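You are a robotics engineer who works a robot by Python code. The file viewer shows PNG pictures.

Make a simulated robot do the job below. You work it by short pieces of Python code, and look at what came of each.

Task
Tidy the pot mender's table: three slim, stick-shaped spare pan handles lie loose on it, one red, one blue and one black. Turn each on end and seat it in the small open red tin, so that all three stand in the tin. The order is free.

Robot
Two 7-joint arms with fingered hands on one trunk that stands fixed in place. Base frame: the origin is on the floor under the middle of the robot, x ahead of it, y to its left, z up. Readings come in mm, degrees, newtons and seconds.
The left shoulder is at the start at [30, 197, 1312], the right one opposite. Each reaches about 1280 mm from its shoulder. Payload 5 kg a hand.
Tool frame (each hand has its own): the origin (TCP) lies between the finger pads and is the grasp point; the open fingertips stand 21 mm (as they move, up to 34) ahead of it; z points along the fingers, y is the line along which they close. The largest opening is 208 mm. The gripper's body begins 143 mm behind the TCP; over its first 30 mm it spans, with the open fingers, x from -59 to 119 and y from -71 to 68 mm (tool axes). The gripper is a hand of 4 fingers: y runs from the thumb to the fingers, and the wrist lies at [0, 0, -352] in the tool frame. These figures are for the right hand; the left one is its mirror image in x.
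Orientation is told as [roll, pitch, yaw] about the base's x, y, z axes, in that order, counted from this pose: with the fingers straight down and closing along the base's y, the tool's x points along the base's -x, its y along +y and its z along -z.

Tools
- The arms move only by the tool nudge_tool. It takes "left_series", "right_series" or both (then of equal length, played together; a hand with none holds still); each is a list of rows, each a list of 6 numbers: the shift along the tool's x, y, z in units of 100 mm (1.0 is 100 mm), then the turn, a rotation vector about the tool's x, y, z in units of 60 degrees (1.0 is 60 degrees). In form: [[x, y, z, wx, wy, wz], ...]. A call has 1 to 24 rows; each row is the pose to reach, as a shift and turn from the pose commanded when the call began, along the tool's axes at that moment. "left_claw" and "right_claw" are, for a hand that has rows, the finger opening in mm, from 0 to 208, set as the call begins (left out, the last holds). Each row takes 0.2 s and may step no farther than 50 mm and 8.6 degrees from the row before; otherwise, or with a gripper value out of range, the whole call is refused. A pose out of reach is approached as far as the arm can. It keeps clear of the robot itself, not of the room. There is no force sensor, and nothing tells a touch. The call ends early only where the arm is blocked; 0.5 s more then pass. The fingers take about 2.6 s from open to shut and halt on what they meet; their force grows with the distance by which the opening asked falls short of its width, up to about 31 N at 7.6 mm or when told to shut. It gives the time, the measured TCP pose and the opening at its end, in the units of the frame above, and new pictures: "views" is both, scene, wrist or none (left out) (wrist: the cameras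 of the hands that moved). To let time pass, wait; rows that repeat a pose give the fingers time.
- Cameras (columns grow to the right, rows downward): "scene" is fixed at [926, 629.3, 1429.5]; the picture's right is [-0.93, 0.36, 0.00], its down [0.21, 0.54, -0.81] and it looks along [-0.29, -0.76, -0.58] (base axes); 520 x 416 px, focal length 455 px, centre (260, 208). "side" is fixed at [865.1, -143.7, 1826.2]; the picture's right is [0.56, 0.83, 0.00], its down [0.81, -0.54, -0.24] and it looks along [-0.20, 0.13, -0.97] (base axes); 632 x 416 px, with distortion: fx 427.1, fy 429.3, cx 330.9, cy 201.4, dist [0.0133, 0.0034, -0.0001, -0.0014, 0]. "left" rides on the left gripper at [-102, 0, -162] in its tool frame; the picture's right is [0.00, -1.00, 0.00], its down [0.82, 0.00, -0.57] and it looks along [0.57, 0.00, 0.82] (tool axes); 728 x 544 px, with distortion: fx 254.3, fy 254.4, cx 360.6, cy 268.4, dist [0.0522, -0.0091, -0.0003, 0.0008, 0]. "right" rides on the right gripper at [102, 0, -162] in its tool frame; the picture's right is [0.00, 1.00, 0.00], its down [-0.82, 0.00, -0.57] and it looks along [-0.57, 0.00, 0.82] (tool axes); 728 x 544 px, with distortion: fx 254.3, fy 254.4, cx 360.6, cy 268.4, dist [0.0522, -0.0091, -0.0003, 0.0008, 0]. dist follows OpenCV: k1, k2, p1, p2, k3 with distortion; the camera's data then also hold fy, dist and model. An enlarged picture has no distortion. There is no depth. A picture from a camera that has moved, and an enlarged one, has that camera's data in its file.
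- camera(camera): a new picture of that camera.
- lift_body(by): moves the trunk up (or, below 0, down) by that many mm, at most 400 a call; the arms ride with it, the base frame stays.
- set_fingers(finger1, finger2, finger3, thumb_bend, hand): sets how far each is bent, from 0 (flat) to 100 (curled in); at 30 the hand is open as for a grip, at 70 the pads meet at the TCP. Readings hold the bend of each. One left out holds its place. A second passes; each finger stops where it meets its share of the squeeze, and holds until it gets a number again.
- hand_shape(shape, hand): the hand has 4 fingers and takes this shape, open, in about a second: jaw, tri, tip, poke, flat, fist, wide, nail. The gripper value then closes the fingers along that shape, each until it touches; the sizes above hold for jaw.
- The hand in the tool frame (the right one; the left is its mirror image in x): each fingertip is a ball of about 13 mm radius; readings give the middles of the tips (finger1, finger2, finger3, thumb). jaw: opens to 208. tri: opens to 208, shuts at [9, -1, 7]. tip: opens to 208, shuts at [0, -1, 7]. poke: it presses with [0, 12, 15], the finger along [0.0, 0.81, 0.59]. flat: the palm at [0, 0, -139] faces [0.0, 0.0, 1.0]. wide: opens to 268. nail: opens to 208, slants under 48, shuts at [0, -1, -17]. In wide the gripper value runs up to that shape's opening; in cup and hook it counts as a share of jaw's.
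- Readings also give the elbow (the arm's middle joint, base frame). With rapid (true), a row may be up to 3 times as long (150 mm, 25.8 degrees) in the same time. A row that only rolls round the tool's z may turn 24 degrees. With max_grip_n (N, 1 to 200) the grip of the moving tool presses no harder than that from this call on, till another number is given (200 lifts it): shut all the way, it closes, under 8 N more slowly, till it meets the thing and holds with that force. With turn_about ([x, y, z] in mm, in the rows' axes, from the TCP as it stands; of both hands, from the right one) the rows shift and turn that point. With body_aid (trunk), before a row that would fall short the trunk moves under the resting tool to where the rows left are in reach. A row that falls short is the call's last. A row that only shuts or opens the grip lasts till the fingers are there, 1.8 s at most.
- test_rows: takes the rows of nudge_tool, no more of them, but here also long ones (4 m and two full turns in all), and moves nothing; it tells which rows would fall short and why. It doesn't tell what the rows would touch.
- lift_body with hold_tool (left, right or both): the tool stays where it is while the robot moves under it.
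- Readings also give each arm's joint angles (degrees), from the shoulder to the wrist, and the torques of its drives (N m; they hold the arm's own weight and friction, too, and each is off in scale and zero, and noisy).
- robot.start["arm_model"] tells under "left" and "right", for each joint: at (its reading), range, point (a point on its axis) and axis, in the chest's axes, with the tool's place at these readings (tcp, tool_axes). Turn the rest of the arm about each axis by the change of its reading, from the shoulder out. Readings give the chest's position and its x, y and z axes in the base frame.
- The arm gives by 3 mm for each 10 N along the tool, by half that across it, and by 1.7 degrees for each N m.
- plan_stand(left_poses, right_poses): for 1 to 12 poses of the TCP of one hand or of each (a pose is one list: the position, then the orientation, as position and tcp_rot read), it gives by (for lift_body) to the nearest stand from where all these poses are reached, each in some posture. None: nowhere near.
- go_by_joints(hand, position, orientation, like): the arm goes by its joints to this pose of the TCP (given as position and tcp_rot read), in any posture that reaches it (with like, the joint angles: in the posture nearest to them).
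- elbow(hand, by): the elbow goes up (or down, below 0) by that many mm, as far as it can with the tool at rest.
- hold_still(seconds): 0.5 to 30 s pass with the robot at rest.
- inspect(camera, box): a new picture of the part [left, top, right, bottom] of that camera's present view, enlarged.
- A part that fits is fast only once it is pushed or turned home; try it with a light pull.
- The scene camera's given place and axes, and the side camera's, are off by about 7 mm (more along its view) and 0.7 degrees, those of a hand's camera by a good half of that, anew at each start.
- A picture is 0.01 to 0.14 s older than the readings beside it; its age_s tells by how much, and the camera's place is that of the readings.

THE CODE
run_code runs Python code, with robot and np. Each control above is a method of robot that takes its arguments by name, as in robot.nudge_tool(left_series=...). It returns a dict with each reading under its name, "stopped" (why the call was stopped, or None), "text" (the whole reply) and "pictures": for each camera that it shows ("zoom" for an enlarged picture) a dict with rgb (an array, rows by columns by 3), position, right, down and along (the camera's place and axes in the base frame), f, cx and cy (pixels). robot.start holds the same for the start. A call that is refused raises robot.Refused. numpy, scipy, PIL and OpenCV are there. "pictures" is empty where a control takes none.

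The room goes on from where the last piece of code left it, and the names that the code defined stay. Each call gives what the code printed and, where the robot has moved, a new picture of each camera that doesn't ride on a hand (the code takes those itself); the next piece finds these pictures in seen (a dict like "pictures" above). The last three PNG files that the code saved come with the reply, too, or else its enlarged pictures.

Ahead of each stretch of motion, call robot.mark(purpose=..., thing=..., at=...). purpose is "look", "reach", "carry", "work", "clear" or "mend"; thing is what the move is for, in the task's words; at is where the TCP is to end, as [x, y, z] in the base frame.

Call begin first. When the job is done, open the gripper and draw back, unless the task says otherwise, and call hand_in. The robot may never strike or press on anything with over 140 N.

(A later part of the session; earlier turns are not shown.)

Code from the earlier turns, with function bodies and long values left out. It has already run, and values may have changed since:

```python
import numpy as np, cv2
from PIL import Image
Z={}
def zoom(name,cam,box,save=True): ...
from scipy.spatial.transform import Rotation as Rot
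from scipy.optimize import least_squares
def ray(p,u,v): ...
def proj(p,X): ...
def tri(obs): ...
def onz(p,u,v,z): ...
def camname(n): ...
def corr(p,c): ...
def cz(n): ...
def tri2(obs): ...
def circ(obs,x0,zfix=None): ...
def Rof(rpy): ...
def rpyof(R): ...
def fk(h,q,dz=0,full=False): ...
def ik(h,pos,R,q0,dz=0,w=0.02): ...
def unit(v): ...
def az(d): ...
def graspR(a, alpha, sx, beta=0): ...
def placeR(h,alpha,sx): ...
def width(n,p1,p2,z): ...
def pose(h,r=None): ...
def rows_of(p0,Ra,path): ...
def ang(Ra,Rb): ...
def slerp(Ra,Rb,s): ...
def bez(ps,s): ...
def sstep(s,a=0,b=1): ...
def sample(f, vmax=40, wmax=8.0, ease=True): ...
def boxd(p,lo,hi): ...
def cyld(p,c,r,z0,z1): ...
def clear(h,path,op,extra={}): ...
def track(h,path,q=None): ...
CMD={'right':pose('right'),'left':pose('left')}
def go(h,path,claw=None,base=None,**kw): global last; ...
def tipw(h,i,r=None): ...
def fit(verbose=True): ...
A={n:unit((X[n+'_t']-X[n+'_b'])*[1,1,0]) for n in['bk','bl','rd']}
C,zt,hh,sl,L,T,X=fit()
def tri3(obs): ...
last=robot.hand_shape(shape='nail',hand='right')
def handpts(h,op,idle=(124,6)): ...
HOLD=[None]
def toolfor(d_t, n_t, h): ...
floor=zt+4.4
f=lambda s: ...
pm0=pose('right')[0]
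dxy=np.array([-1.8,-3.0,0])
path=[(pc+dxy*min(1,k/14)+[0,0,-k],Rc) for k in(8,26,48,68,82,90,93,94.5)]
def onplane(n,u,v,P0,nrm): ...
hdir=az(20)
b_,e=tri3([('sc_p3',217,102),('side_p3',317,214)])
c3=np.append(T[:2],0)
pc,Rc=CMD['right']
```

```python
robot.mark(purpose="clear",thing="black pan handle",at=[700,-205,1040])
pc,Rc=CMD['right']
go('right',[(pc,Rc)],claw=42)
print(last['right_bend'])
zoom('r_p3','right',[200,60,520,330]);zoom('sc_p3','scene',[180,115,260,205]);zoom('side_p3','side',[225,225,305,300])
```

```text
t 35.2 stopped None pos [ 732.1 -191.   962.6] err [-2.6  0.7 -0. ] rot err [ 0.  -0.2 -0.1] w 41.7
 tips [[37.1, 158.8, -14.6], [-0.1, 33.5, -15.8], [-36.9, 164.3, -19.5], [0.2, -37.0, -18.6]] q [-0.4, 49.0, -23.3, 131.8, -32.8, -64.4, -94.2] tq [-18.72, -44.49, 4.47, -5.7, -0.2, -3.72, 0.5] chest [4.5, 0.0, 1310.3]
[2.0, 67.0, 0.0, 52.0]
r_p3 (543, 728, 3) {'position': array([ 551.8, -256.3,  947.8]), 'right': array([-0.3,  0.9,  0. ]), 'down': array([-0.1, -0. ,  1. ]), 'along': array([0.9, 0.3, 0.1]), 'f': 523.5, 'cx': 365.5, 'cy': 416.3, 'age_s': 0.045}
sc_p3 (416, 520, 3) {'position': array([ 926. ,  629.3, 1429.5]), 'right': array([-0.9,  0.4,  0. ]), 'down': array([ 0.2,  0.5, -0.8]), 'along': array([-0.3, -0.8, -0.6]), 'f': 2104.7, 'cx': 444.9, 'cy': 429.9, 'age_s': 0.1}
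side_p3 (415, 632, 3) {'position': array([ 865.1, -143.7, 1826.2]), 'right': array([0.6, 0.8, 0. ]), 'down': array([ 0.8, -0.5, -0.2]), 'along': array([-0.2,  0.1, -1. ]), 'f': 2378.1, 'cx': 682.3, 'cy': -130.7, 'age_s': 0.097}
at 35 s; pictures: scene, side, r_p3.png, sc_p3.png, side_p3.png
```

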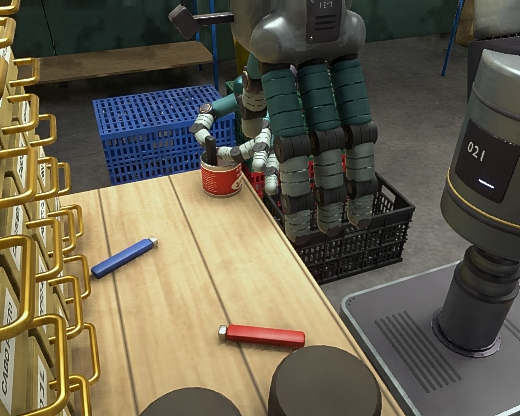

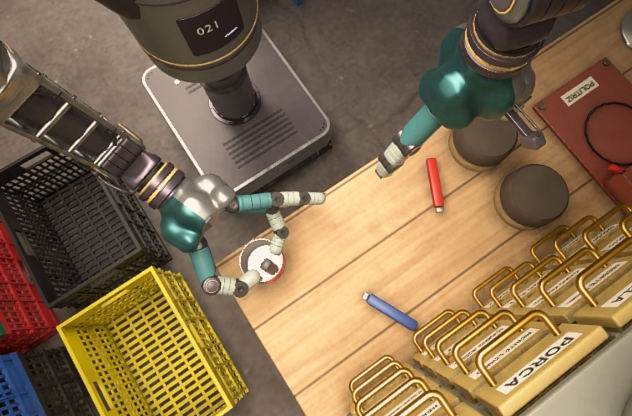

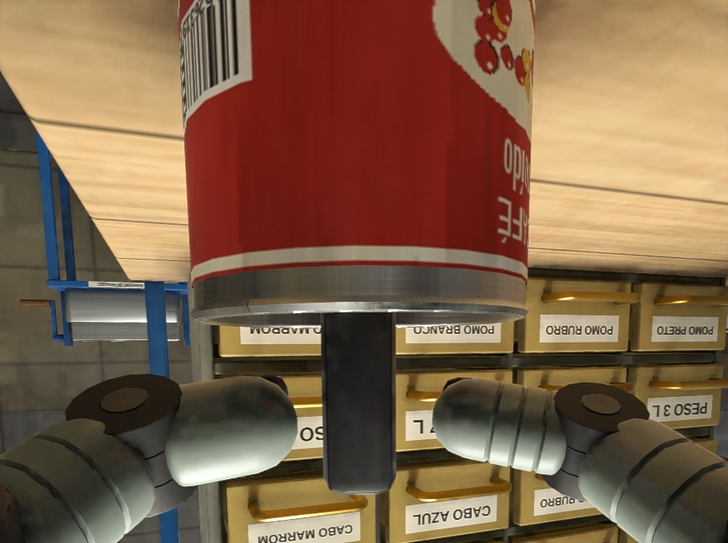

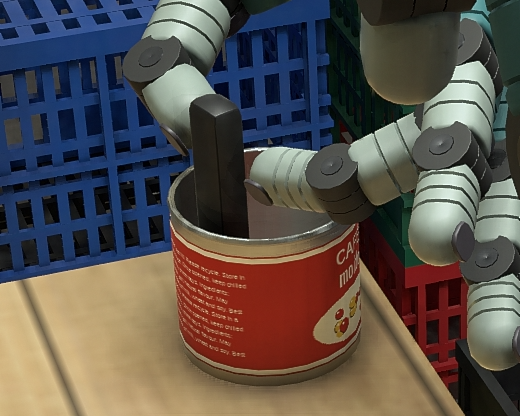

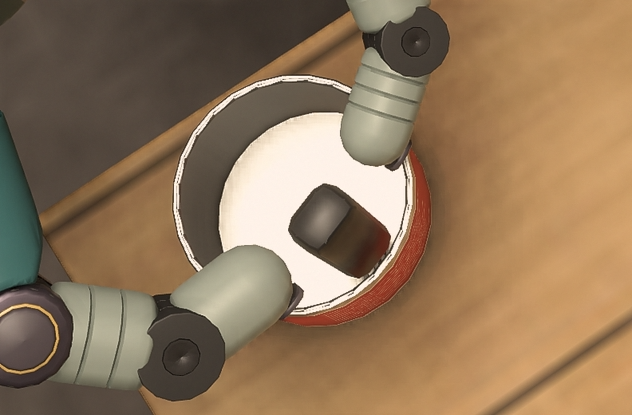

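```python
print(tri3([('r_p2',527,299),('side_bk',369,90),('sc_bk',341,247),('l_blue',332,198)]),X['bl_t'],X['bl_b'])
HOLD[0]=None
A['bl']=unit((X['bl_t']-X['bl_b'])*[1,1,0])
Rg=graspR(A['bl'],0,1)
gp=X['bl_b']+102*A['bl'];gp[2]=zt+15.0
OFF=np.array([-1.8,1.5,1.0])
pg=gp-Rg@np.array([0,-2.5,-17.2]);print(pg,rpyof(Rg))
tgt=pg-OFF+[0,0,3]
pc,Rc=CMD['right']
stand={'black':lambda p:cyld(p,np.array([725.2,-196.1]),15,860,996),
       'lefthand':lambda p:min(boxd(p,[665,50,1120],[795,320,1400]),boxd(p,[795,150,1270],[860,220,1360])),
       'blue':lambda p:np.linalg.norm(p-(X['bl_b']+np.clip((p-X['bl_b'])@A['bl'],10,120)*A['bl']))-12}
ctrl=[pc,pc+[-12,-4,75],pc+[10,5,150],tgt+[-50,-40,215],tgt+[0,0,120],tgt+[0,0,60],tgt]
f=lambda s:(bez(ctrl,s),slerp(Rc,Rg,sstep(s,0.08,0.8)))
path=sample(f,vmax=32)
# soften the last approach
path=path[:-1]+[(tgt+[0,0,4],Rg),path[-1]]
print(len(path))
for i in range(len(path)): print(i,path[i][0],clear('right',[path[i]],42,stand))
print(robot.test_rows(right_series=rows_of(pc,Rc,path))['text'])
```

```text
(array([886.6, -59.4, 868.3]), array([1.4, 0.5, 0.8, 0.8])) [886.8 -59.  870.3] [999.6  -6.2 870.5]
[906.2 -47.2 858.3] [ 0.   0.  25.1]
16
0 [ 732.8 -192.2  977.9] {'tin': (31.4, 'thumbtip', 0), 'black': (5.6, 'thumbtip', 0)}
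1 [ 733.9 -190.5 1008.6] {'tin': (62.1, 'f2tip', 0), 'black': (13.5, 'thumbtip', 0)}
2 [ 744.  -182.3 1036.3] {'black': (37.5, 'thumbtip', 0)}
3 [ 762.9 -167.3 1053. ] {'black': (58.0, 'thumbtip', 0), 'lefthand': (53.5, 'idle-37', 0)}
4 [ 782.9 -151.2 1057.3] {'lefthand': (36.8, 'idle-37', 0)}
5 [ 803.  -134.9 1054.2] {'lefthand': (26.5, 'idle-37', 0)}
6 [ 823.  -118.6 1045.6] {'lefthand': (26.4, 'idle-37', 0)}
7 [ 842.9 -102.2 1031.7] {'lefthand': (21.0, 'idle-37', 0)}
8 [ 861.8  -86.7 1012.9] {'lefthand': (35.4, 'idle-37', 0)}
9 [878.  -73.3 990.4] {'pulls': (66.5, 'body', 0), 'lefthand': (50.1, 'idle+37', 0)}
10 [891.2 -62.4 964.8] {'pulls': (41.0, 'body', 0), 'lefthand': (55.5, 'idle+37', 0)}
11 [900.8 -54.6 936.5] {'pulls': (26.3, 'body', 0), 'drawers': (66.3, 'body', 0), 'lefthand': (69.9, 'body', 0), 'blue': (63.3, 'f2tip', 0)}
12 [906.2 -50.1 906.5] {'table': (49.0, 'thumbtip', 0), 'pulls': (20.9, 'body', 0), 'drawers': (60.9, 'body', 0), 'blue': (37.4, 'f2tip', 0)}
13 [907.9 -48.7 875.7] {'table': (18.2, 'f2tip', 0), 'pulls': (19.1, 'body', 0), 'drawers': (59.1, 'body', 0), 'blue': (15.1, 'thumbtip', 0)}
14 [908.  -48.7 864.3] {'table': (6.8, 'thumbtip', 0), 'pulls': (19.1, 'body', 0), 'drawers': (59.1, 'body', 0), 'blue': (10.3, 'thumbtip', 0)}
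15 [908.  -48.7 860.3] {'table': (2.8, 'thumbtip', 0), 'pulls': (19.1, 'body', 0), 'drawers': (59.1, 'body', 0), 'blue': (9.3, 'thumbtip', 0)}
every row is in reach
right fingertips at the last pose, as now bent (base frame): [[806.0, 81.0, 876.0], [892.0, -17.0, 877.0], [870.0, 117.0, 880.0], [922.0, -81.0, 879.0]]
at 35 s; pictures: scene, side
```

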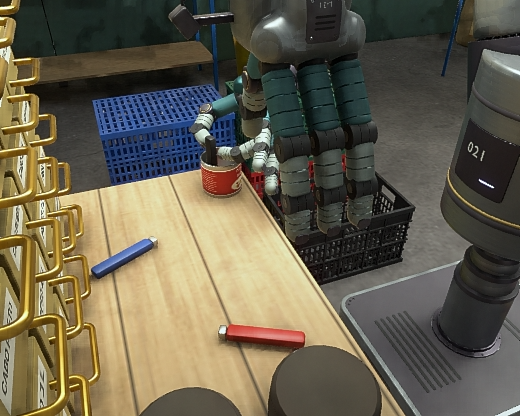

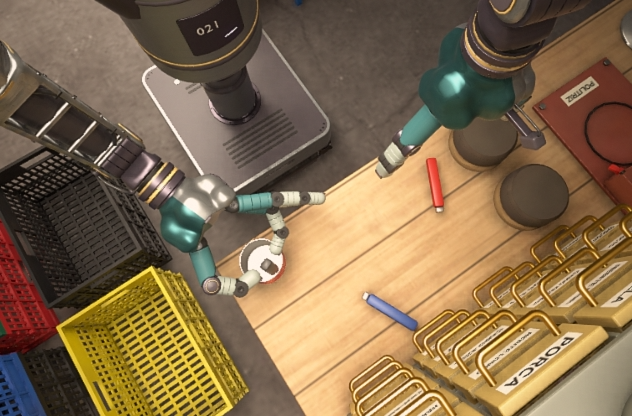

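```python
path=path[:12]+[(np.array([905.8,-50.5,910.]),Rg),(tgt+[-.3,-.2,28],Rg),(tgt+[0,0,13],Rg),(tgt+[0,0,4],Rg),(tgt,Rg)]
robot.mark(purpose="reach",thing="blue pan handle",at=[906,-47,858])
go('right',path)
print(last['right_bend'],[tipw('right',i) for i in range(4)])
zoom('r_g8','right',[230,130,490,400]);zoom('sc_g8','scene',[70,190,220,310]);zoom('side_p3','side',[225,225,305,300])
```

```text
t 39.6 stopped None pos [905.4 -47.9 861. ] err [-2.6  0.8  0.7] rot err [-0.1 -0.3  0.1] w 42.2
 tips [[36.9, 164.1, -19.8], [-0.1, 33.5, -15.8], [-36.7, 163.6, -19.9], [0.2, -37.0, -18.6]] q [-4.9, 78.2, 6.0, 43.5, -29.3, 63.4, -94.5] tq [-25.86, -67.97, 8.86, -17.74, 0.26, 0.9, 0.33] chest [6.4, 0.7, 1310.8]
[0.0, 67.0, 0.0, 52.0] [array([802.1,  84.9, 880.1]), array([891.2, -17.5, 876.7]), array([868.9, 115.8, 880.5]), array([920.9, -81.4, 879.7])]
r_g8 (543, 728, 3) {'position': array([ 814.5,  -90.9, 1023.1]), 'right': array([-0.4,  0.9, -0. ]), 'down': array([0.7, 0.3, 0.6]), 'along': array([ 0.5,  0.2, -0.8]), 'f': 518.4, 'cx': 365.3, 'cy': 277.8, 'age_s': 0.051}
sc_g8 (416, 520, 3) {'position': array([ 926. ,  629.3, 1429.5]), 'right': array([-0.9,  0.4,  0. ]), 'down': array([ 0.2,  0.5, -0.8]), 'along': array([-0.3, -0.8, -0.6]), 'f': 1578.5, 'cx': 658.7, 'cy': 62.4, 'age_s': 0.106}
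side_p3 (415, 632, 3) {'position': array([ 865.1, -143.7, 1826.2]), 'right': array([0.6, 0.8, 0. ]), 'down': array([ 0.8, -0.5, -0.2]), 'along': array([-0.2,  0.1, -1. ]), 'f': 2378.1, 'cx': 682.3, 'cy': -130.7, 'age_s': 0.103}
at 40 s; pictures: scene, side, r_g8.png, sc_g8.png, side_p3.png
```

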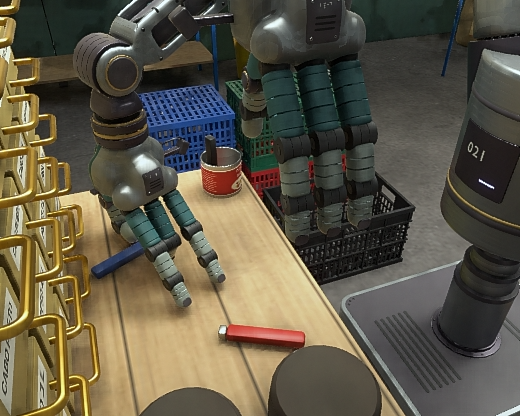

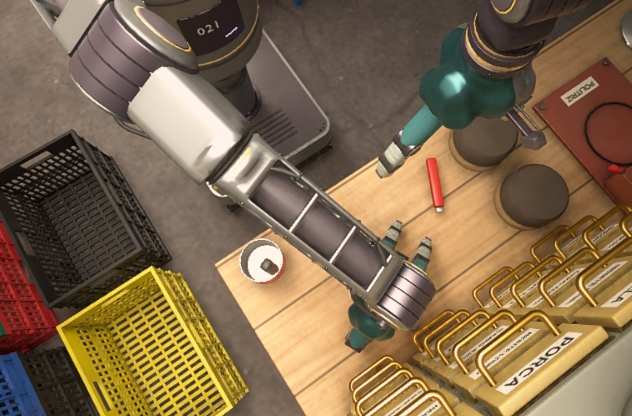

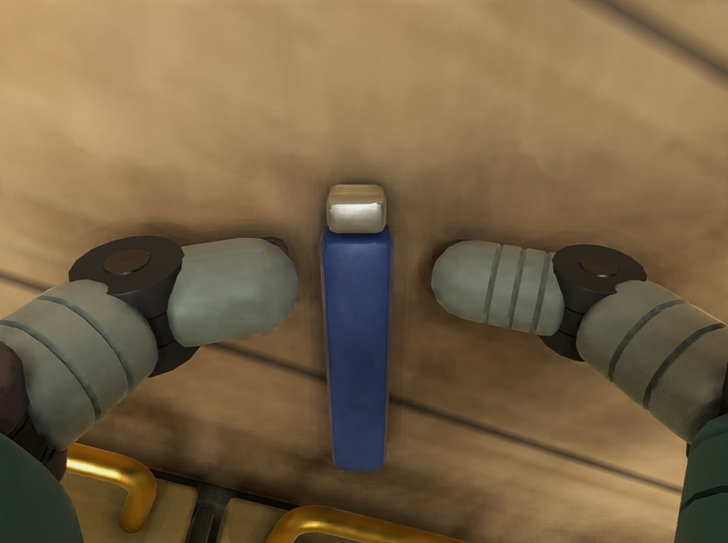

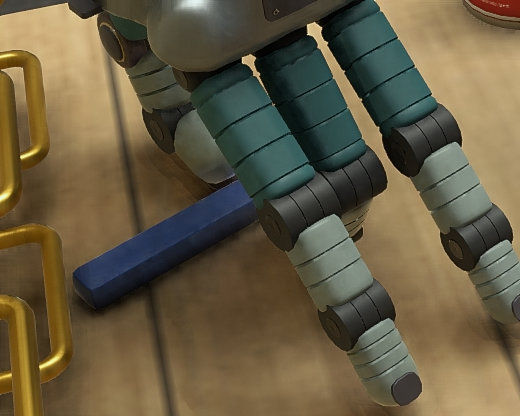

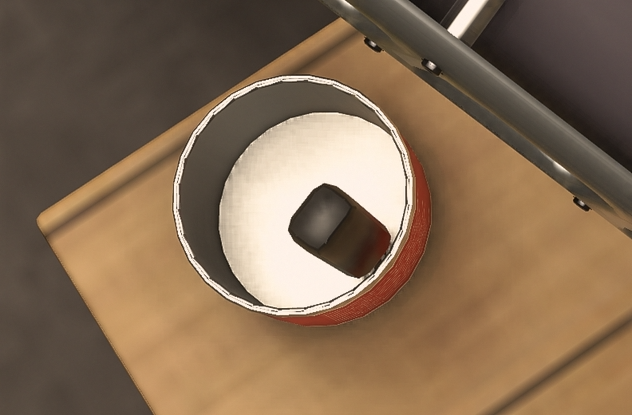

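```python
pc,Rc=CMD['right']
pn=pc+np.array([0,0,-4.3])
go('right',[(pn,Rc)]*4,claw=0,max_grip_n=10)
print(last['right_bend'],[tipw('right',i) for i in range(4)])
zoom('r_g8','right',[250,150,470,390])
```

```text
t 40.9 stopped None pos [904.8 -48.  858.4] err [-3.2  0.7  2.4] rot err [-0.  -0.1  0.1] w 20.9
 tips [[36.9, 164.1, -19.8], [-0.3, 21.5, -15.5], [-36.7, 163.6, -19.9], [0.0, -28.2, -17.2]] q [-4.9, 78.6, 6.0, 43.3, -29.3, 63.3, -94.6] tq [-26.34, -66.32, 7.52, -18.03, 0.29, 1.11, 0.41] chest [6.2, 0.7, 1310.8]
[0.0, 72.0, 0.0, 56.0] [array([801.5,  84.8, 877.8]), array([895.9, -28.4, 873.9]), array([868.3, 115.7, 878.1]), array([916.8, -73.5, 875.6])]
r_g8 (543, 728, 3) {'position': array([ 812.7,  -90.8, 1017.8]), 'right': array([-0.4,  0.9, -0. ]), 'down': array([0.7, 0.3, 0.6]), 'along': array([ 0.5,  0.2, -0.8]), 'f': 581.6, 'cx': 365.5, 'cy': 267.6, 'age_s': 0.04}
at 41 s; pictures: scene, side, r_g8.png
```

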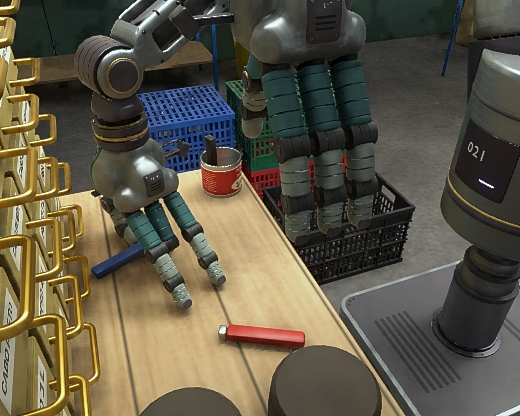

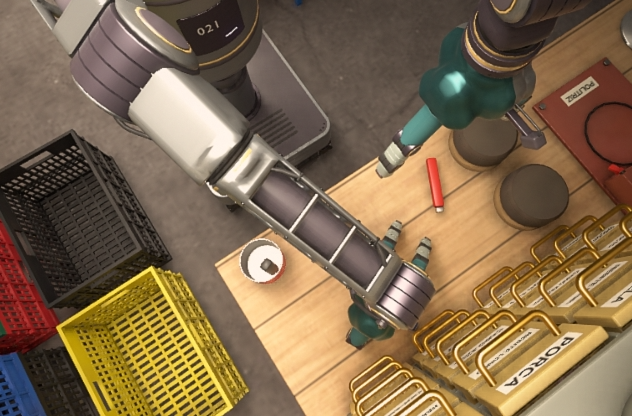

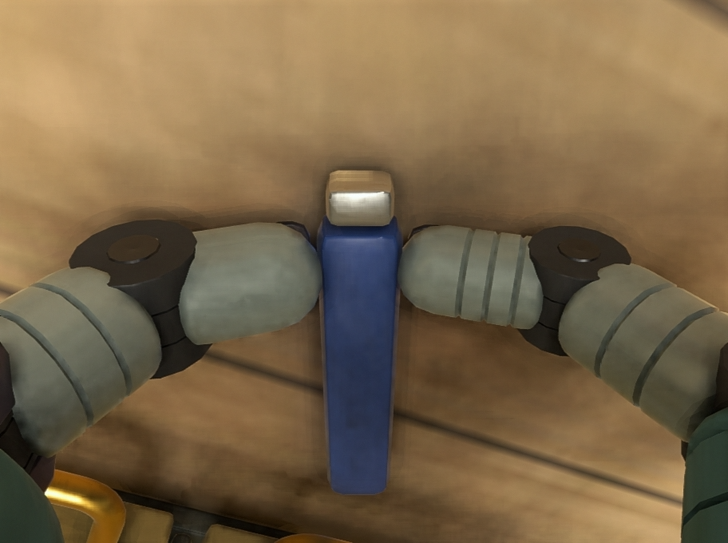

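```python
p,R=pose('right')
print('butt in tool',R.T@(onz(cz('r_g8'),360,492,zt+18.5)-p),'tang',R.T@(onz(cz('r_g8'),360,198,zt+10)-p))
d_t=unit([-1,0,np.tan(np.radians(1.5))]);ax_t=np.array([0,-2.5,-12.]);low_t=ax_t+103*d_t
HOLD[0]=(ax_t-15*d_t,low_t-12*d_t)
spot_bl=np.append(T[:2],0)+22.5*az(258)
Rp=toolfor(d_t,np.array([0,0,1.]),az(78))
ph=spot_bl+[0,0,1003]-Rp@low_t-OFF
pc,Rc=CMD['right']
lift=[(pc+np.array(d),Rc) for d in[(-0.5,0,4),(-3,-1,12),(-9,-4,24)]]
p1=lift[-1][0]
f=lambda s:(bez([p1,p1+[-55,-25,85],ph+[75,40,15],ph],s),slerp(Rc,Rp,sstep(s,0.0,1)*.6+.4*s))
pp=sample(f,vmax=28,wmax=8.2);path=lift+pp
del stand['blue']
print(len(path),ph)
for i in range(len(path)): print(i,path[i][0],clear('right',[path[i]],24,stand))
tr=track('right',path);print(tr[::3],tr[-1])
pd=ph-[0,0,1003-floor]
print(clear('right',[(pd,Rp)],24,stand))
print(robot.test_rows(right_series=rows_of(pc,Rc,path[1:]+[(pd,Rp)]))['text'])
```

```text
butt in tool [-98.9  -2.9 -20.4] tang [ 20.8  -1.3 -12.1]
22 [ 706.6 -214.9 1104.7]
0 [907.5 -48.7 860. ] {'table': (-20.5, 'idle+37', 0), 'pulls': (0.0, 'handle', 0), 'drawers': (40.0, 'handle', 0), 'cab': (54.0, 'handle', 0)}
1 [905.  -49.7 868. ] {'table': (-12.5, 'idle+37', 0), 'pulls': (2.5, 'handle', 0), 'drawers': (42.5, 'handle', 0), 'cab': (56.5, 'handle', 0)}
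2 [899.  -52.7 880. ] {'table': (-0.5, 'idle+37', 0), 'pulls': (8.5, 'handle', 0), 'drawers': (48.5, 'handle', 0), 'cab': (62.5, 'handle', 0)}
3 [891.9 -56.2 891.2] {'table': (14.2, 'idle-37', 0), 'pulls': (14.2, 'handle', 0), 'drawers': (54.2, 'handle', 0), 'cab': (68.2, 'handle', 0)}
4 [878.7 -64.7 913.5] {'table': (42.2, 'handle', 0), 'pulls': (24.4, 'handle', 0), 'drawers': (64.4, 'handle', 0)}
5 [867.5 -73.3 933.1] {'table': (56.0, 'handle', 0), 'pulls': (18.9, 'wrist', 0), 'drawers': (58.9, 'wrist', 0)}
6 [857.7 -81.7 950.6] {'table': (67.0, 'handle', 0), 'pulls': (8.3, 'wrist', 0), 'drawers': (48.3, 'wrist', 0), 'cab': (62.3, 'wrist', 0), 'lefthand': (67.6, 'idle+37', 0)}
7 [848.6 -90.  966.7] {'pulls': (1.7, 'wrist', 0), 'drawers': (40.6, 'wrist', 0), 'cab': (54.6, 'wrist', 0), 'lefthand': (54.7, 'idle+37', 0)}
8 [840.  -98.3 981.8] {'pulls': (15.1, 'wrist', 0), 'drawers': (39.5, 'wrist', 0), 'cab': (51.3, 'wrist', 0), 'lefthand': (47.0, 'idle+37', 0)}
9 [ 831.6 -106.6  996. ] {'pulls': (35.5, 'wrist', 0), 'drawers': (54.8, 'wrist', 0), 'cab': (61.7, 'wrist', 0), 'lefthand': (47.0, 'idle+37', 0)}
10 [ 823.3 -114.9 1009.6] {'pulls': (38.9, 'body', 0), 'black': (57.1, 'thumbtip', 0), 'lefthand': (61.6, 'idle+37', 0)}
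11 [ 815.1 -123.3 1022.5] {'pulls': (52.2, 'body', 0), 'black': (43.8, 'thumbtip', 0)}
12 [ 806.9 -131.7 1034.9] {'pulls': (54.4, 'idle-37', 0), 'black': (34.4, 'thumbtip', 0)}
13 [ 798.4 -140.2 1046.7] {'pulls': (50.5, 'idle-37', 0), 'black': (31.0, 'thumb', 0)}
14 [ 789.7 -148.9 1058. ] {'pulls': (49.1, 'idle-37', 0), 'black': (34.9, 'thumbtip', 0)}
15 [ 780.7 -157.7 1068.6] {'pulls': (50.4, 'idle-37', 0), 'black': (44.2, 'thumbtip', 0)}
16 [ 771.1 -166.7 1078.6] {'tin': (68.4, 'handle', 0), 'pulls': (54.9, 'idle-37', 0), 'black': (48.6, 'handle', 0)}
17 [ 760.8 -176.1 1087.7] {'tin': (60.1, 'handle', 0), 'pulls': (62.7, 'idle-37', 0), 'black': (34.1, 'handle', 0)}
18 [ 749.3 -185.8 1095.8] {'tin': (56.7, 'handle', 0), 'black': (17.2, 'handle', 0)}
19 [ 735.9 -196.3 1102.2] {'tin': (58.6, 'handle', 0), 'black': (6.9, 'handle', 0)}
20 [ 718.3 -208.2 1105.7] {'tin': (60.7, 'handle', 0), 'black': (8.8, 'handle', 0)}
21 [ 706.6 -214.9 1104.7] {'tin': (59.4, 'handle', 0), 'black': (15.3, 'handle', 0)}
[[ -4.8  80.7   6.3  39.2 -29.   65.4 -95.7   0. ]
 [ -4.1  76.1   6.9  44.2 -27.6  66.2 -94.1   0. ]
 [  2.1  77.3  12.1  32.3 -16.8  84.6 -89.2   0. ]
 [  7.9  82.9  17.4  16.   -7.2 102.  -78.9   0.1]
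 [ 17.7  78.   23.   26.6   3.2 101.5 -64.3   0. ]
 [ 29.9  70.3  26.6  46.9  15.5  92.5 -52.8   0. ]
 [ 42.2  63.4  28.8  67.9  28.9  81.5 -46.4   0. ]
 [ 53.3  58.1  30.   86.1  40.6  72.9 -46.1   0. ]] [ 53.3  58.1  30.   86.1  40.6  72.9 -46.1   0. ]
{'table': (1.4, 'handle', 0), 'tin': (-35.3, 'handle', 0), 'black': (9.2, 'handle', 0)}
every row is in reach
right fingertips at the last pose, as now bent (base frame): [[861.0, -267.0, 1005.0], [722.0, -234.0, 967.0], [861.0, -268.0, 931.0], [674.0, -226.0, 967.0]]
at 41 s; pictures: scene, side
```

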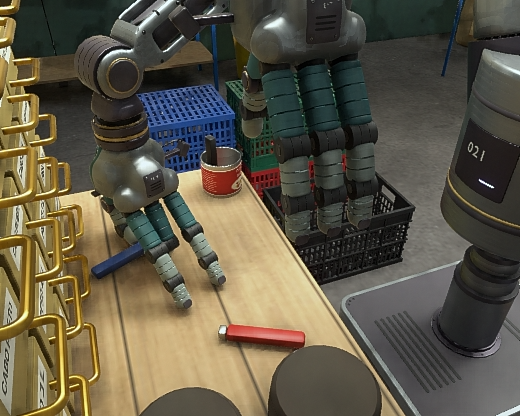

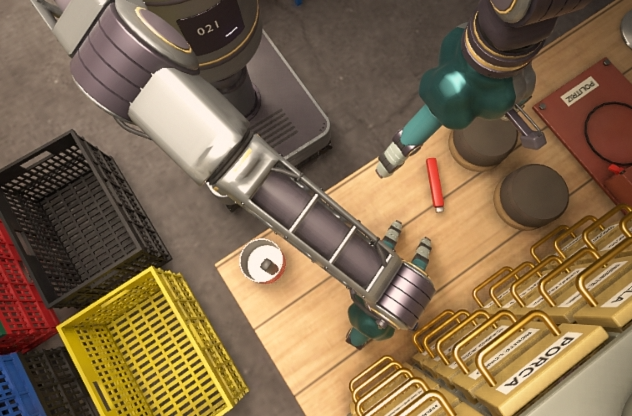

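```python
def Rz(d): return Rot.from_euler('z',d,degrees=True).as_matrix()
psi=-127.1
Rloc=Rot.from_matrix((Rz(psi)@Rc).T@Rp).as_rotvec();print(np.degrees(Rloc))
def f(s):
    a=1-(1-s)**1.45; b=np.clip((s-0.08)/0.92,0,1)**1.35
    return bez([p1,p1+[-75,-35,75],ph+[95,-5,25],ph],s),Rz(psi*a)@Rc@Rot.from_rotvec(Rloc*b).as_matrix()
pp=sample(f,vmax=30,wmax=8.45);path=lift+pp
print(len(path))
for i in range(len(path)): print(i,path[i][0],clear('right',[path[i]],24,stand))
tr=track('right',path);print(tr[::3],tr[-1])
print(robot.test_rows(right_series=rows_of(pc,Rc,path[-24:]))['text'])
```

```text
[ 0.  88.5 -0. ]
24
0 [907.5 -48.7 860. ] {'table': (-20.5, 'idle+37', 0), 'pulls': (0.0, 'handle', 0), 'drawers': (40.0, 'handle', 0), 'cab': (54.0, 'handle', 0)}
1 [905.  -49.7 868. ] {'table': (-12.5, 'idle+37', 0), 'pulls': (2.5, 'handle', 0), 'drawers': (42.5, 'handle', 0), 'cab': (56.5, 'handle', 0)}
2 [899.  -52.7 880. ] {'table': (-0.5, 'idle+37', 0), 'pulls': (8.5, 'handle', 0), 'drawers': (48.5, 'handle', 0), 'cab': (62.5, 'handle', 0)}
3 [894.1 -55.1 885.2] {'table': (4.7, 'idle-37', 0), 'pulls': (11.1, 'handle', 0), 'drawers': (51.1, 'handle', 0), 'cab': (65.1, 'handle', 0)}
4 [884.5 -61.  896.5] {'table': (16.0, 'idle-37', 0), 'pulls': (17.3, 'handle', 0), 'drawers': (57.3, 'handle', 0), 'lefthand': (64.5, 'body', 0)}
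5 [875.3 -68.  908.9] {'table': (27.8, 'idle-37', 0), 'pulls': (24.6, 'handle', 0), 'drawers': (64.6, 'handle', 0), 'lefthand': (62.6, 'body', 0)}
6 [866.7 -75.8 922.2] {'table': (39.6, 'idle-37', 0), 'pulls': (33.2, 'handle', 0), 'lefthand': (67.9, 'body', 0)}
7 [858.5 -84.4 936.1] {'table': (51.8, 'idle-37', 0), 'pulls': (43.2, 'handle', 0)}
8 [850.5 -93.7 950.6] {'table': (64.3, 'idle-37', 0), 'pulls': (41.5, 'wrist', 0)}
9 [ 842.8 -103.5  965.5] {'pulls': (33.0, 'wrist', 0)}
10 [ 835.2 -113.8  980.6] {'pulls': (26.4, 'wrist', 0), 'drawers': (66.4, 'wrist', 0), 'black': (59.1, 'thumb', 0)}
11 [ 827.6 -124.4  995.9] {'pulls': (23.7, 'wrist', 0), 'drawers': (63.1, 'wrist', 0), 'black': (49.7, 'thumb', 0)}
12 [ 820.  -135.2 1011.2] {'pulls': (23.3, 'idle-37', 0), 'drawers': (63.3, 'idle-37', 0), 'black': (46.0, 'thumbtip', 0)}
13 [ 812.3 -146.1 1026.1] {'pulls': (22.6, 'idle-37', 0), 'drawers': (62.6, 'idle-37', 0), 'black': (48.5, 'thumbtip', 0)}
14 [ 804.3 -156.8 1040.7] {'pulls': (24.6, 'idle-37', 0), 'drawers': (64.6, 'idle-37', 0), 'black': (55.8, 'thumbtip', 0)}
15 [ 796.  -167.4 1054.5] {'pulls': (29.2, 'idle-37', 0), 'drawers': (69.2, 'idle-37', 0), 'black': (64.5, 'thumbtip', 0)}
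16 [ 787.3 -177.4 1067.4] {'pulls': (36.3, 'idle-37', 0), 'black': (60.8, 'handle', 0)}
17 [ 777.9 -186.9 1079.1] {'pulls': (45.8, 'idle-37', 0), 'black': (55.1, 'handle', 0)}
18 [ 767.8 -195.5 1089.3] {'pulls': (60.4, 'idle-37', 0), 'black': (48.6, 'handle', 0)}
19 [ 756.7 -202.9 1097.6] {'black': (40.7, 'handle', 0)}
20 [ 744.5 -208.9 1103.6] {'tin': (68.0, 'handle', 0), 'black': (33.2, 'handle', 0)}
21 [ 730.8 -213.1 1106.8] {'tin': (65.8, 'handle', 0), 'black': (25.7, 'handle', 0)}
22 [ 715.2 -215.  1106.4] {'tin': (62.3, 'handle', 0), 'black': (18.3, 'handle', 0)}
23 [ 706.6 -214.9 1104.7] {'tin': (59.4, 'handle', 0), 'black': (15.3, 'handle', 0)}
[[ -4.8  80.7   6.3  39.2 -29.   65.4 -95.7   0. ]
 [ -5.   75.5   5.4  46.7 -28.4  63.3 -90.3   0. ]
 [ -5.9  70.4   1.7  51.6 -23.1  65.6 -68.7   0. ]
 [ -3.1  70.2   1.2  44.6 -14.9  78.3 -53.8   0. ]
 [  3.5  68.3   3.2  40.9  -4.8  87.5 -40.9   0. ]
 [ 13.4  61.8   6.9  49.1   7.9  86.8 -31.5   0. ]
 [ 26.5  54.3  12.   65.2  23.3  79.5 -30.9   0. ]
 [ 41.8  52.4  18.9  81.5  40.1  74.3 -41.9   0. ]] [ 48.6  56.2  22.4  86.1  46.3  76.1 -49.6   0. ]
every row is in reach
right fingertips at the last pose, as now bent (base frame): [[861.0, -267.0, 1143.0], [722.0, -234.0, 1105.0], [860.0, -268.0, 1069.0], [673.0, -226.0, 1105.0]]
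at 41 s; pictures: scene, side
```

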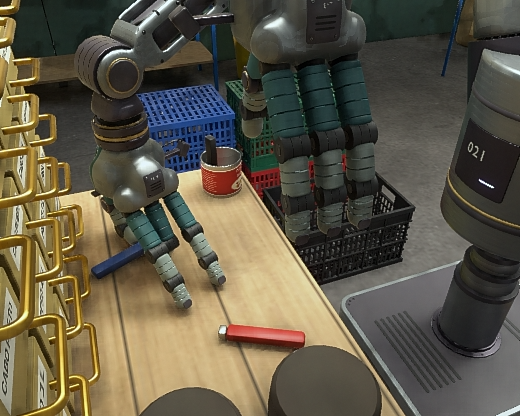

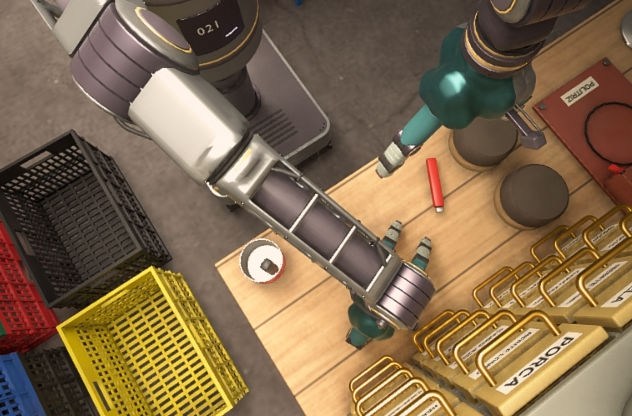

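```python
lift=[(pc+np.array(d),Rc) for d in[(-0.5,0,4),(-3,-1,11),(-7,-3,19.5)]]
p1=lift[-1][0]
def f(s):
    a=1-(1-s)**1.45; b=np.clip((s-0.08)/0.92,0,1)**1.35
    return bez([p1,p1+[-77,-36,82],ph+[95,-5,25],ph],s),Rz(psi*a)@Rc@Rot.from_rotvec(Rloc*b).as_matrix()
pp=sample(f,vmax=30,wmax=8.45);path=lift+pp
print(len(path),clear('right',path[4:],24,stand))
robot.mark(purpose="carry",thing="blue pan handle",at=[705,-214,967])
go('right',path)
print(last['right_bend'])
zoom('r_p1','right',[270,170,450,430]);zoom('sc_p1','scene',[170,60,280,205]);zoom('side_p1','side',[205,205,305,305])
```

```text
24 {'table': (12.8, 'idle-37', 0), 'tin': (59.4, 'handle', 19), 'pulls': (15.6, 'handle', 0), 'drawers': (55.6, 'handle', 0), 'cab': (69.6, 'handle', 0), 'black': (15.3, 'handle', 19), 'lefthand': (63.1, 'body', 1)}
t 46.9 stopped None pos [ 703.7 -215.2 1104.4] err [-2.9 -0.3 -0.3] rot err [ 0.1  0.  -0.3] w 18.7
 tips [[37.1, 123.6, 6.2], [0.2, 19.4, -16.6], [-36.3, 124.9, 6.4], [0.6, -27.4, -18.2]] q [49.4, 55.3, 23.1, 87.9, 46.2, 75.5, -50.2] tq [-19.77, -56.41, 19.61, -7.99, 3.36, 4.87, -0.02] chest [5.9, -1.9, 1310.5]
[26.0, 72.0, 25.0, 56.0]
r_p1 (543, 728, 3) {'position': array([ 671.8, -370.8, 1209.7]), 'right': array([ 1. , -0.2, -0. ]), 'down': array([-0.1, -0.6, -0.8]), 'along': array([ 0.2,  0.8, -0.6]), 'f': 538.9, 'cx': 365.3, 'cy': 206.6, 'age_s': 0.037}
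sc_p1 (416, 520, 3) {'position': array([ 926. ,  629.3, 1429.5]), 'right': array([-0.9,  0.4,  0. ]), 'down': array([ 0.2,  0.5, -0.8]), 'along': array([-0.3, -0.8, -0.6]), 'f': 1306.4, 'cx': 360.4, 'cy': 424.6, 'age_s': 0.059}
side_p1 (415, 632, 3) {'position': array([ 865.1, -143.7, 1826.2]), 'right': array([0.6, 0.8, 0. ]), 'down': array([ 0.8, -0.5, -0.2]), 'along': array([-0.2,  0.1, -1. ]), 'f': 1783.1, 'cx': 632.1, 'cy': -15.0, 'age_s': 0.056}
at 47 s; pictures: scene, side, r_p1.png, sc_p1.png, side_p1.png
```

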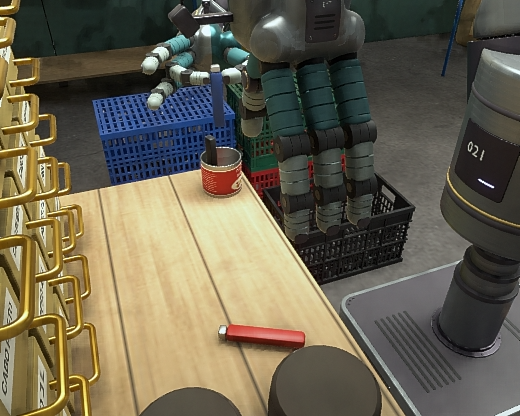

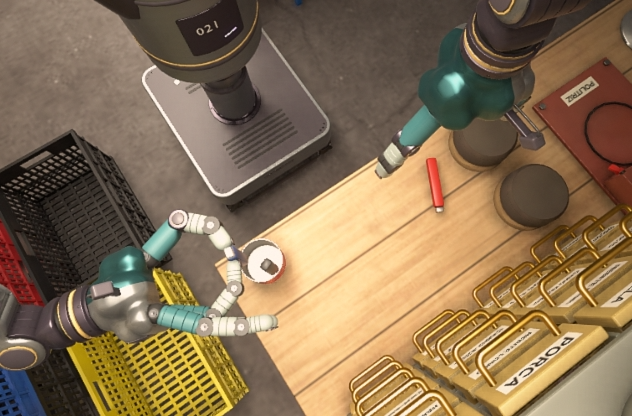

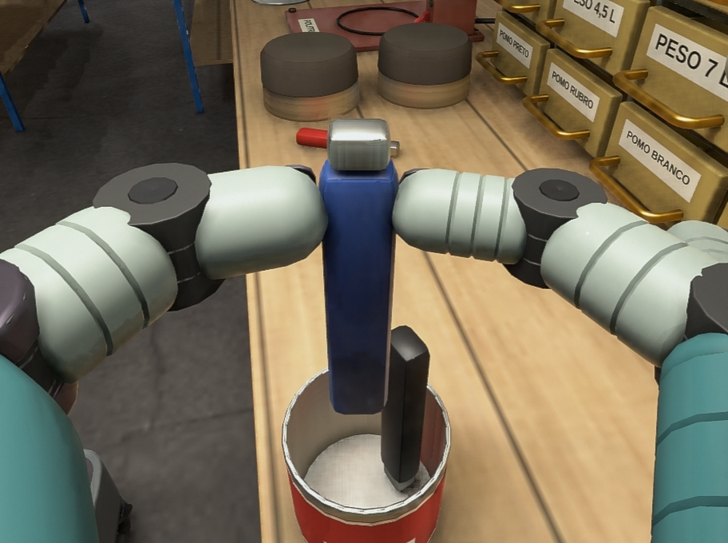

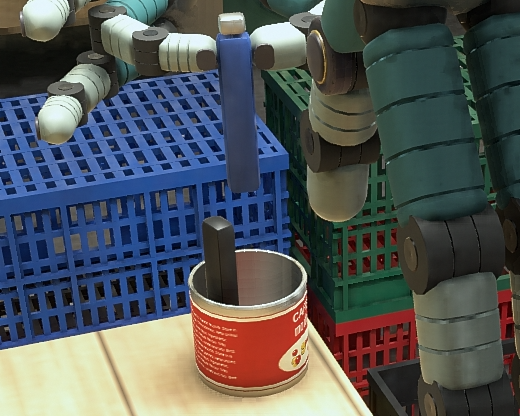

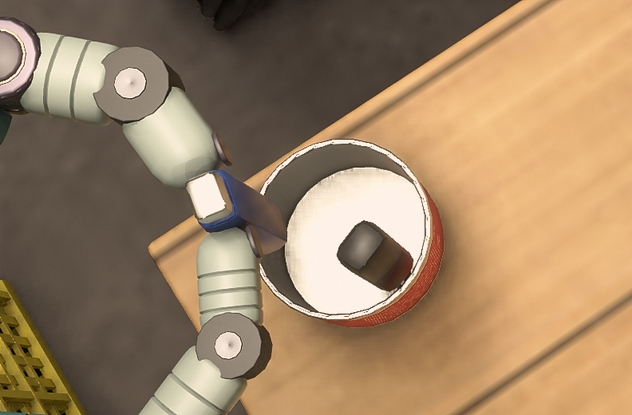

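```python
def trioff(obs):
    A_=np.zeros((3,3));b=np.zeros(3);rs=[]
    for n,u,v,o_ in obs:
        o,d=ray(cz(n),u,v);o=o-np.array(o_);M=np.eye(3)-np.outer(d,d);A_+=M;b+=M@o;rs.append((o,M))
    W=np.linalg.solve(A_,b);return W,np.array([np.linalg.norm(M@(W-o)) for o,M in rs])
h=az(78)
t_,e=tri3([('r_p1',359,145),('sc_p1',232,24),('side_p1',210,198)]);print('tang',t_,e)
b_,e=trioff([('r_p1',357,413,-9*h),('sc_p1',244,192,9*h)]);print('butt',b_,e,np.linalg.norm(t_-b_))
print('spot',spot_bl,'tilt',np.degrees(np.arctan2((t_-b_)[:2],(t_-b_)[2])))
print('black top',tri3([('r_p1',409,341),('sc_p1',218,223),('side_p1',361,246)]))
print('tin',circ([('r_p1',282,435),('r_p1',452,430),('r_p1',365,526),('r_p1',310,378),('r_p1',305,500),('r_p1',430,497)],[704,-203,45],T[2]))
zoom('sc_p2','scene',[190,55,250,135])
```

```text
tang [ 699.1 -227.5 1125.4] [1.7 1.6 0.9]
butt [ 697.3 -228.  1003.5] [0.2 0.2] 121.8320450283336
spot [ 699.9 -224.7    0. ] tilt [0.8 0.2]
black top (array([ 727.3, -196.7,  993.7]), array([2.4, 1.4, 1.1]))
tin (array([ 705.2, -208.8,   45.3]), np.float64(1.2318352897577327))
sc_p2 (416, 520, 3) {'position': array([ 926. ,  629.3, 1429.5]), 'right': array([-0.9,  0.4,  0. ]), 'down': array([ 0.2,  0.5, -0.8]), 'along': array([-0.3, -0.8, -0.6]), 'f': 2367.8, 'cx': 468.0, 'cy': 795.6, 'age_s': 0.059}
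at 47 s; pictures: sc_p2.png
```

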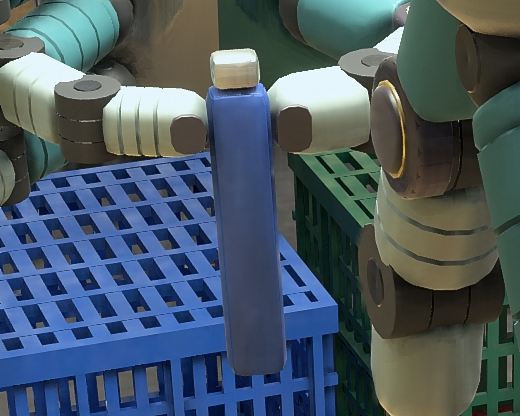

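```python
def register(n,rimpts,linepts,ptpts,sig=(1.5,0.4)):
    base_=cz(n)
    def res(c):
        p=corr(base_,c);r=list(c[:3]/sig[0])+list(c[3:]/sig[1])
        for u,v in rimpts: r.append((np.linalg.norm(onz(p,u,v,T[2])[:2]-T[:2])-T[3])/.7)
        for l,u,v in linepts:
            q=onz(p,u,v,zt);r.append((q[0]-L[l]-sl*q[1]/1000)/1.5)
        for W,u,v in ptpts: r+=list((proj(p,W)[0]-[u,v])/2.0)
        return np.array(r)
    s=least_squares(res,np.zeros(6));print(np.round(s.x,2).tolist(),s.fun);return s.x
print('side tin',circ([('side_p1',257,235),('side_p1',345,139),('side_p1',432,225),('side_p1',345,320),('side_p1',406,164),('side_p1',406,293)],[704,-203,45],T[2]))
print('black top',tri3([('sc_p1',218,223),('side_p1',361,246)]))
print('tang sc+side',tri3([('sc_p1',232,24),('side_p1',210,198)]))
c=register('r_p1',[(282,435),(452,430),(365,526),(310,378),(305,500),(430,497)],[('L0',253,300),('L0',268,530),('L1',428,262),('L1',548,530)],[(np.array([725.2,-196.1,993.5]),409,341),(X['rd_t'],395,147),(X['rd_b'],298,136)])
Z['r_p1c']=corr(Z['r_p1'],c)
t_,e=tri3([('r_p1c',359,145),('sc_p1',232,24),('side_p1',210,198)]);print('tang',t_,e)
b_,e=trioff([('r_p1c',357,413,-9*h),('sc_p2',258,375,9*h)]);print('butt',b_,e,np.linalg.norm(t_-b_))
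print('tilt',np.degrees(np.arctan2((t_-b_)[:2],(t_-b_)[2])))
p,R=pose('right');print(R.T@(t_-p),R.T@(b_-p))
```

```text
side tin (array([ 705.9, -201.6,   44.3]), np.float64(0.9427430292691668))
black top (array([ 726.4, -195.7,  994.4]), array([0.3, 0.3]))
tang sc+side (array([ 698.9, -226.3, 1126.9]), array([0.6, 0.6]))
[-2.67, -0.65, 4.61, 0.42, 0.06, -0.38] [-1.8 -0.4  3.1  1.1  0.1 -1.  -1.9  0.3  2.5  1.   0.6  0.8 -1.7 -2.  -0.1 -2.  -2.2  3.4 -0.6  1.2  0.1  0.1]
tang [ 698.4 -226.9 1126. ] [0.7 0.8 0.9]
butt [ 697.1 -224.  1005. ] [0.6 0.6] 121.0270463432488
tilt [ 0.6 -1.4]
[ 21.2  -2.7 -13.1] [-99.7  -4.5  -7.6]
at 47 s; pictures: none, as the robot has not moved
```

```python
from scipy.spatial import ConvexHull
def hmodel(Lb=118.5,W=24,H=20):
    # handle frame: z from butt (0) to tang, x across (width), y = thickness
    def ring(w,hh_,c,z): return [(sx*a,sy*b,z) for sx in(1,-1) for sy in(1,-1) for a,b in((w/2,hh_/2-c),(w/2-c,hh_/2))]
    body=ring(W-4,H-4,1.5,0)+ring(W,H,2,3)+ring(W,H,2,Lb-6)+ring(W-4,H-4,1.5,Lb)
    tang=ring(15,12,1,Lb+1)+ring(18,15,1.5,Lb+2.5)+ring(18,15,1.5,Lb+10)+ring(15,12,1,Lb+11.5)
    return np.array(body),np.array(tang)
def draw(n,B,Rh,Lb=118.5,sc=2,out=None):
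    p=cz(n);im=cv2.resize(p['rgb'],None,fx=sc,fy=sc,interpolation=cv2.INTER_CUBIC).copy()
    for part in hmodel(Lb):
        uv=proj(p,B+part@Rh.T);hv=uv[ConvexHull(uv).vertices]
        cv2.polylines(im,[np.round((hv*sc)*8).astype(np.int32)],True,(0,255,0),1,cv2.LINE_AA,3)
    return im
def Rhandle(axis,h):
    z=unit(axis);y=unit(h-z*(h@z));return np.array([np.cross(y,z),y,z]).T
p,R=pose('right')
tt=np.array([698.8,-226.6,1126.3]);axis=unit([0.012,0.0,1])
B=tt-axis*124.7
for n in['r_p1','sc_p2','side_p1']:
    Image.fromarray(draw(n,B,Rhandle(axis,h))).save('m_'+n+'.png')
```

```text
at 47 s; pictures: m_r_p1.png, m_sc_p2.png, m_side_p1.png
```

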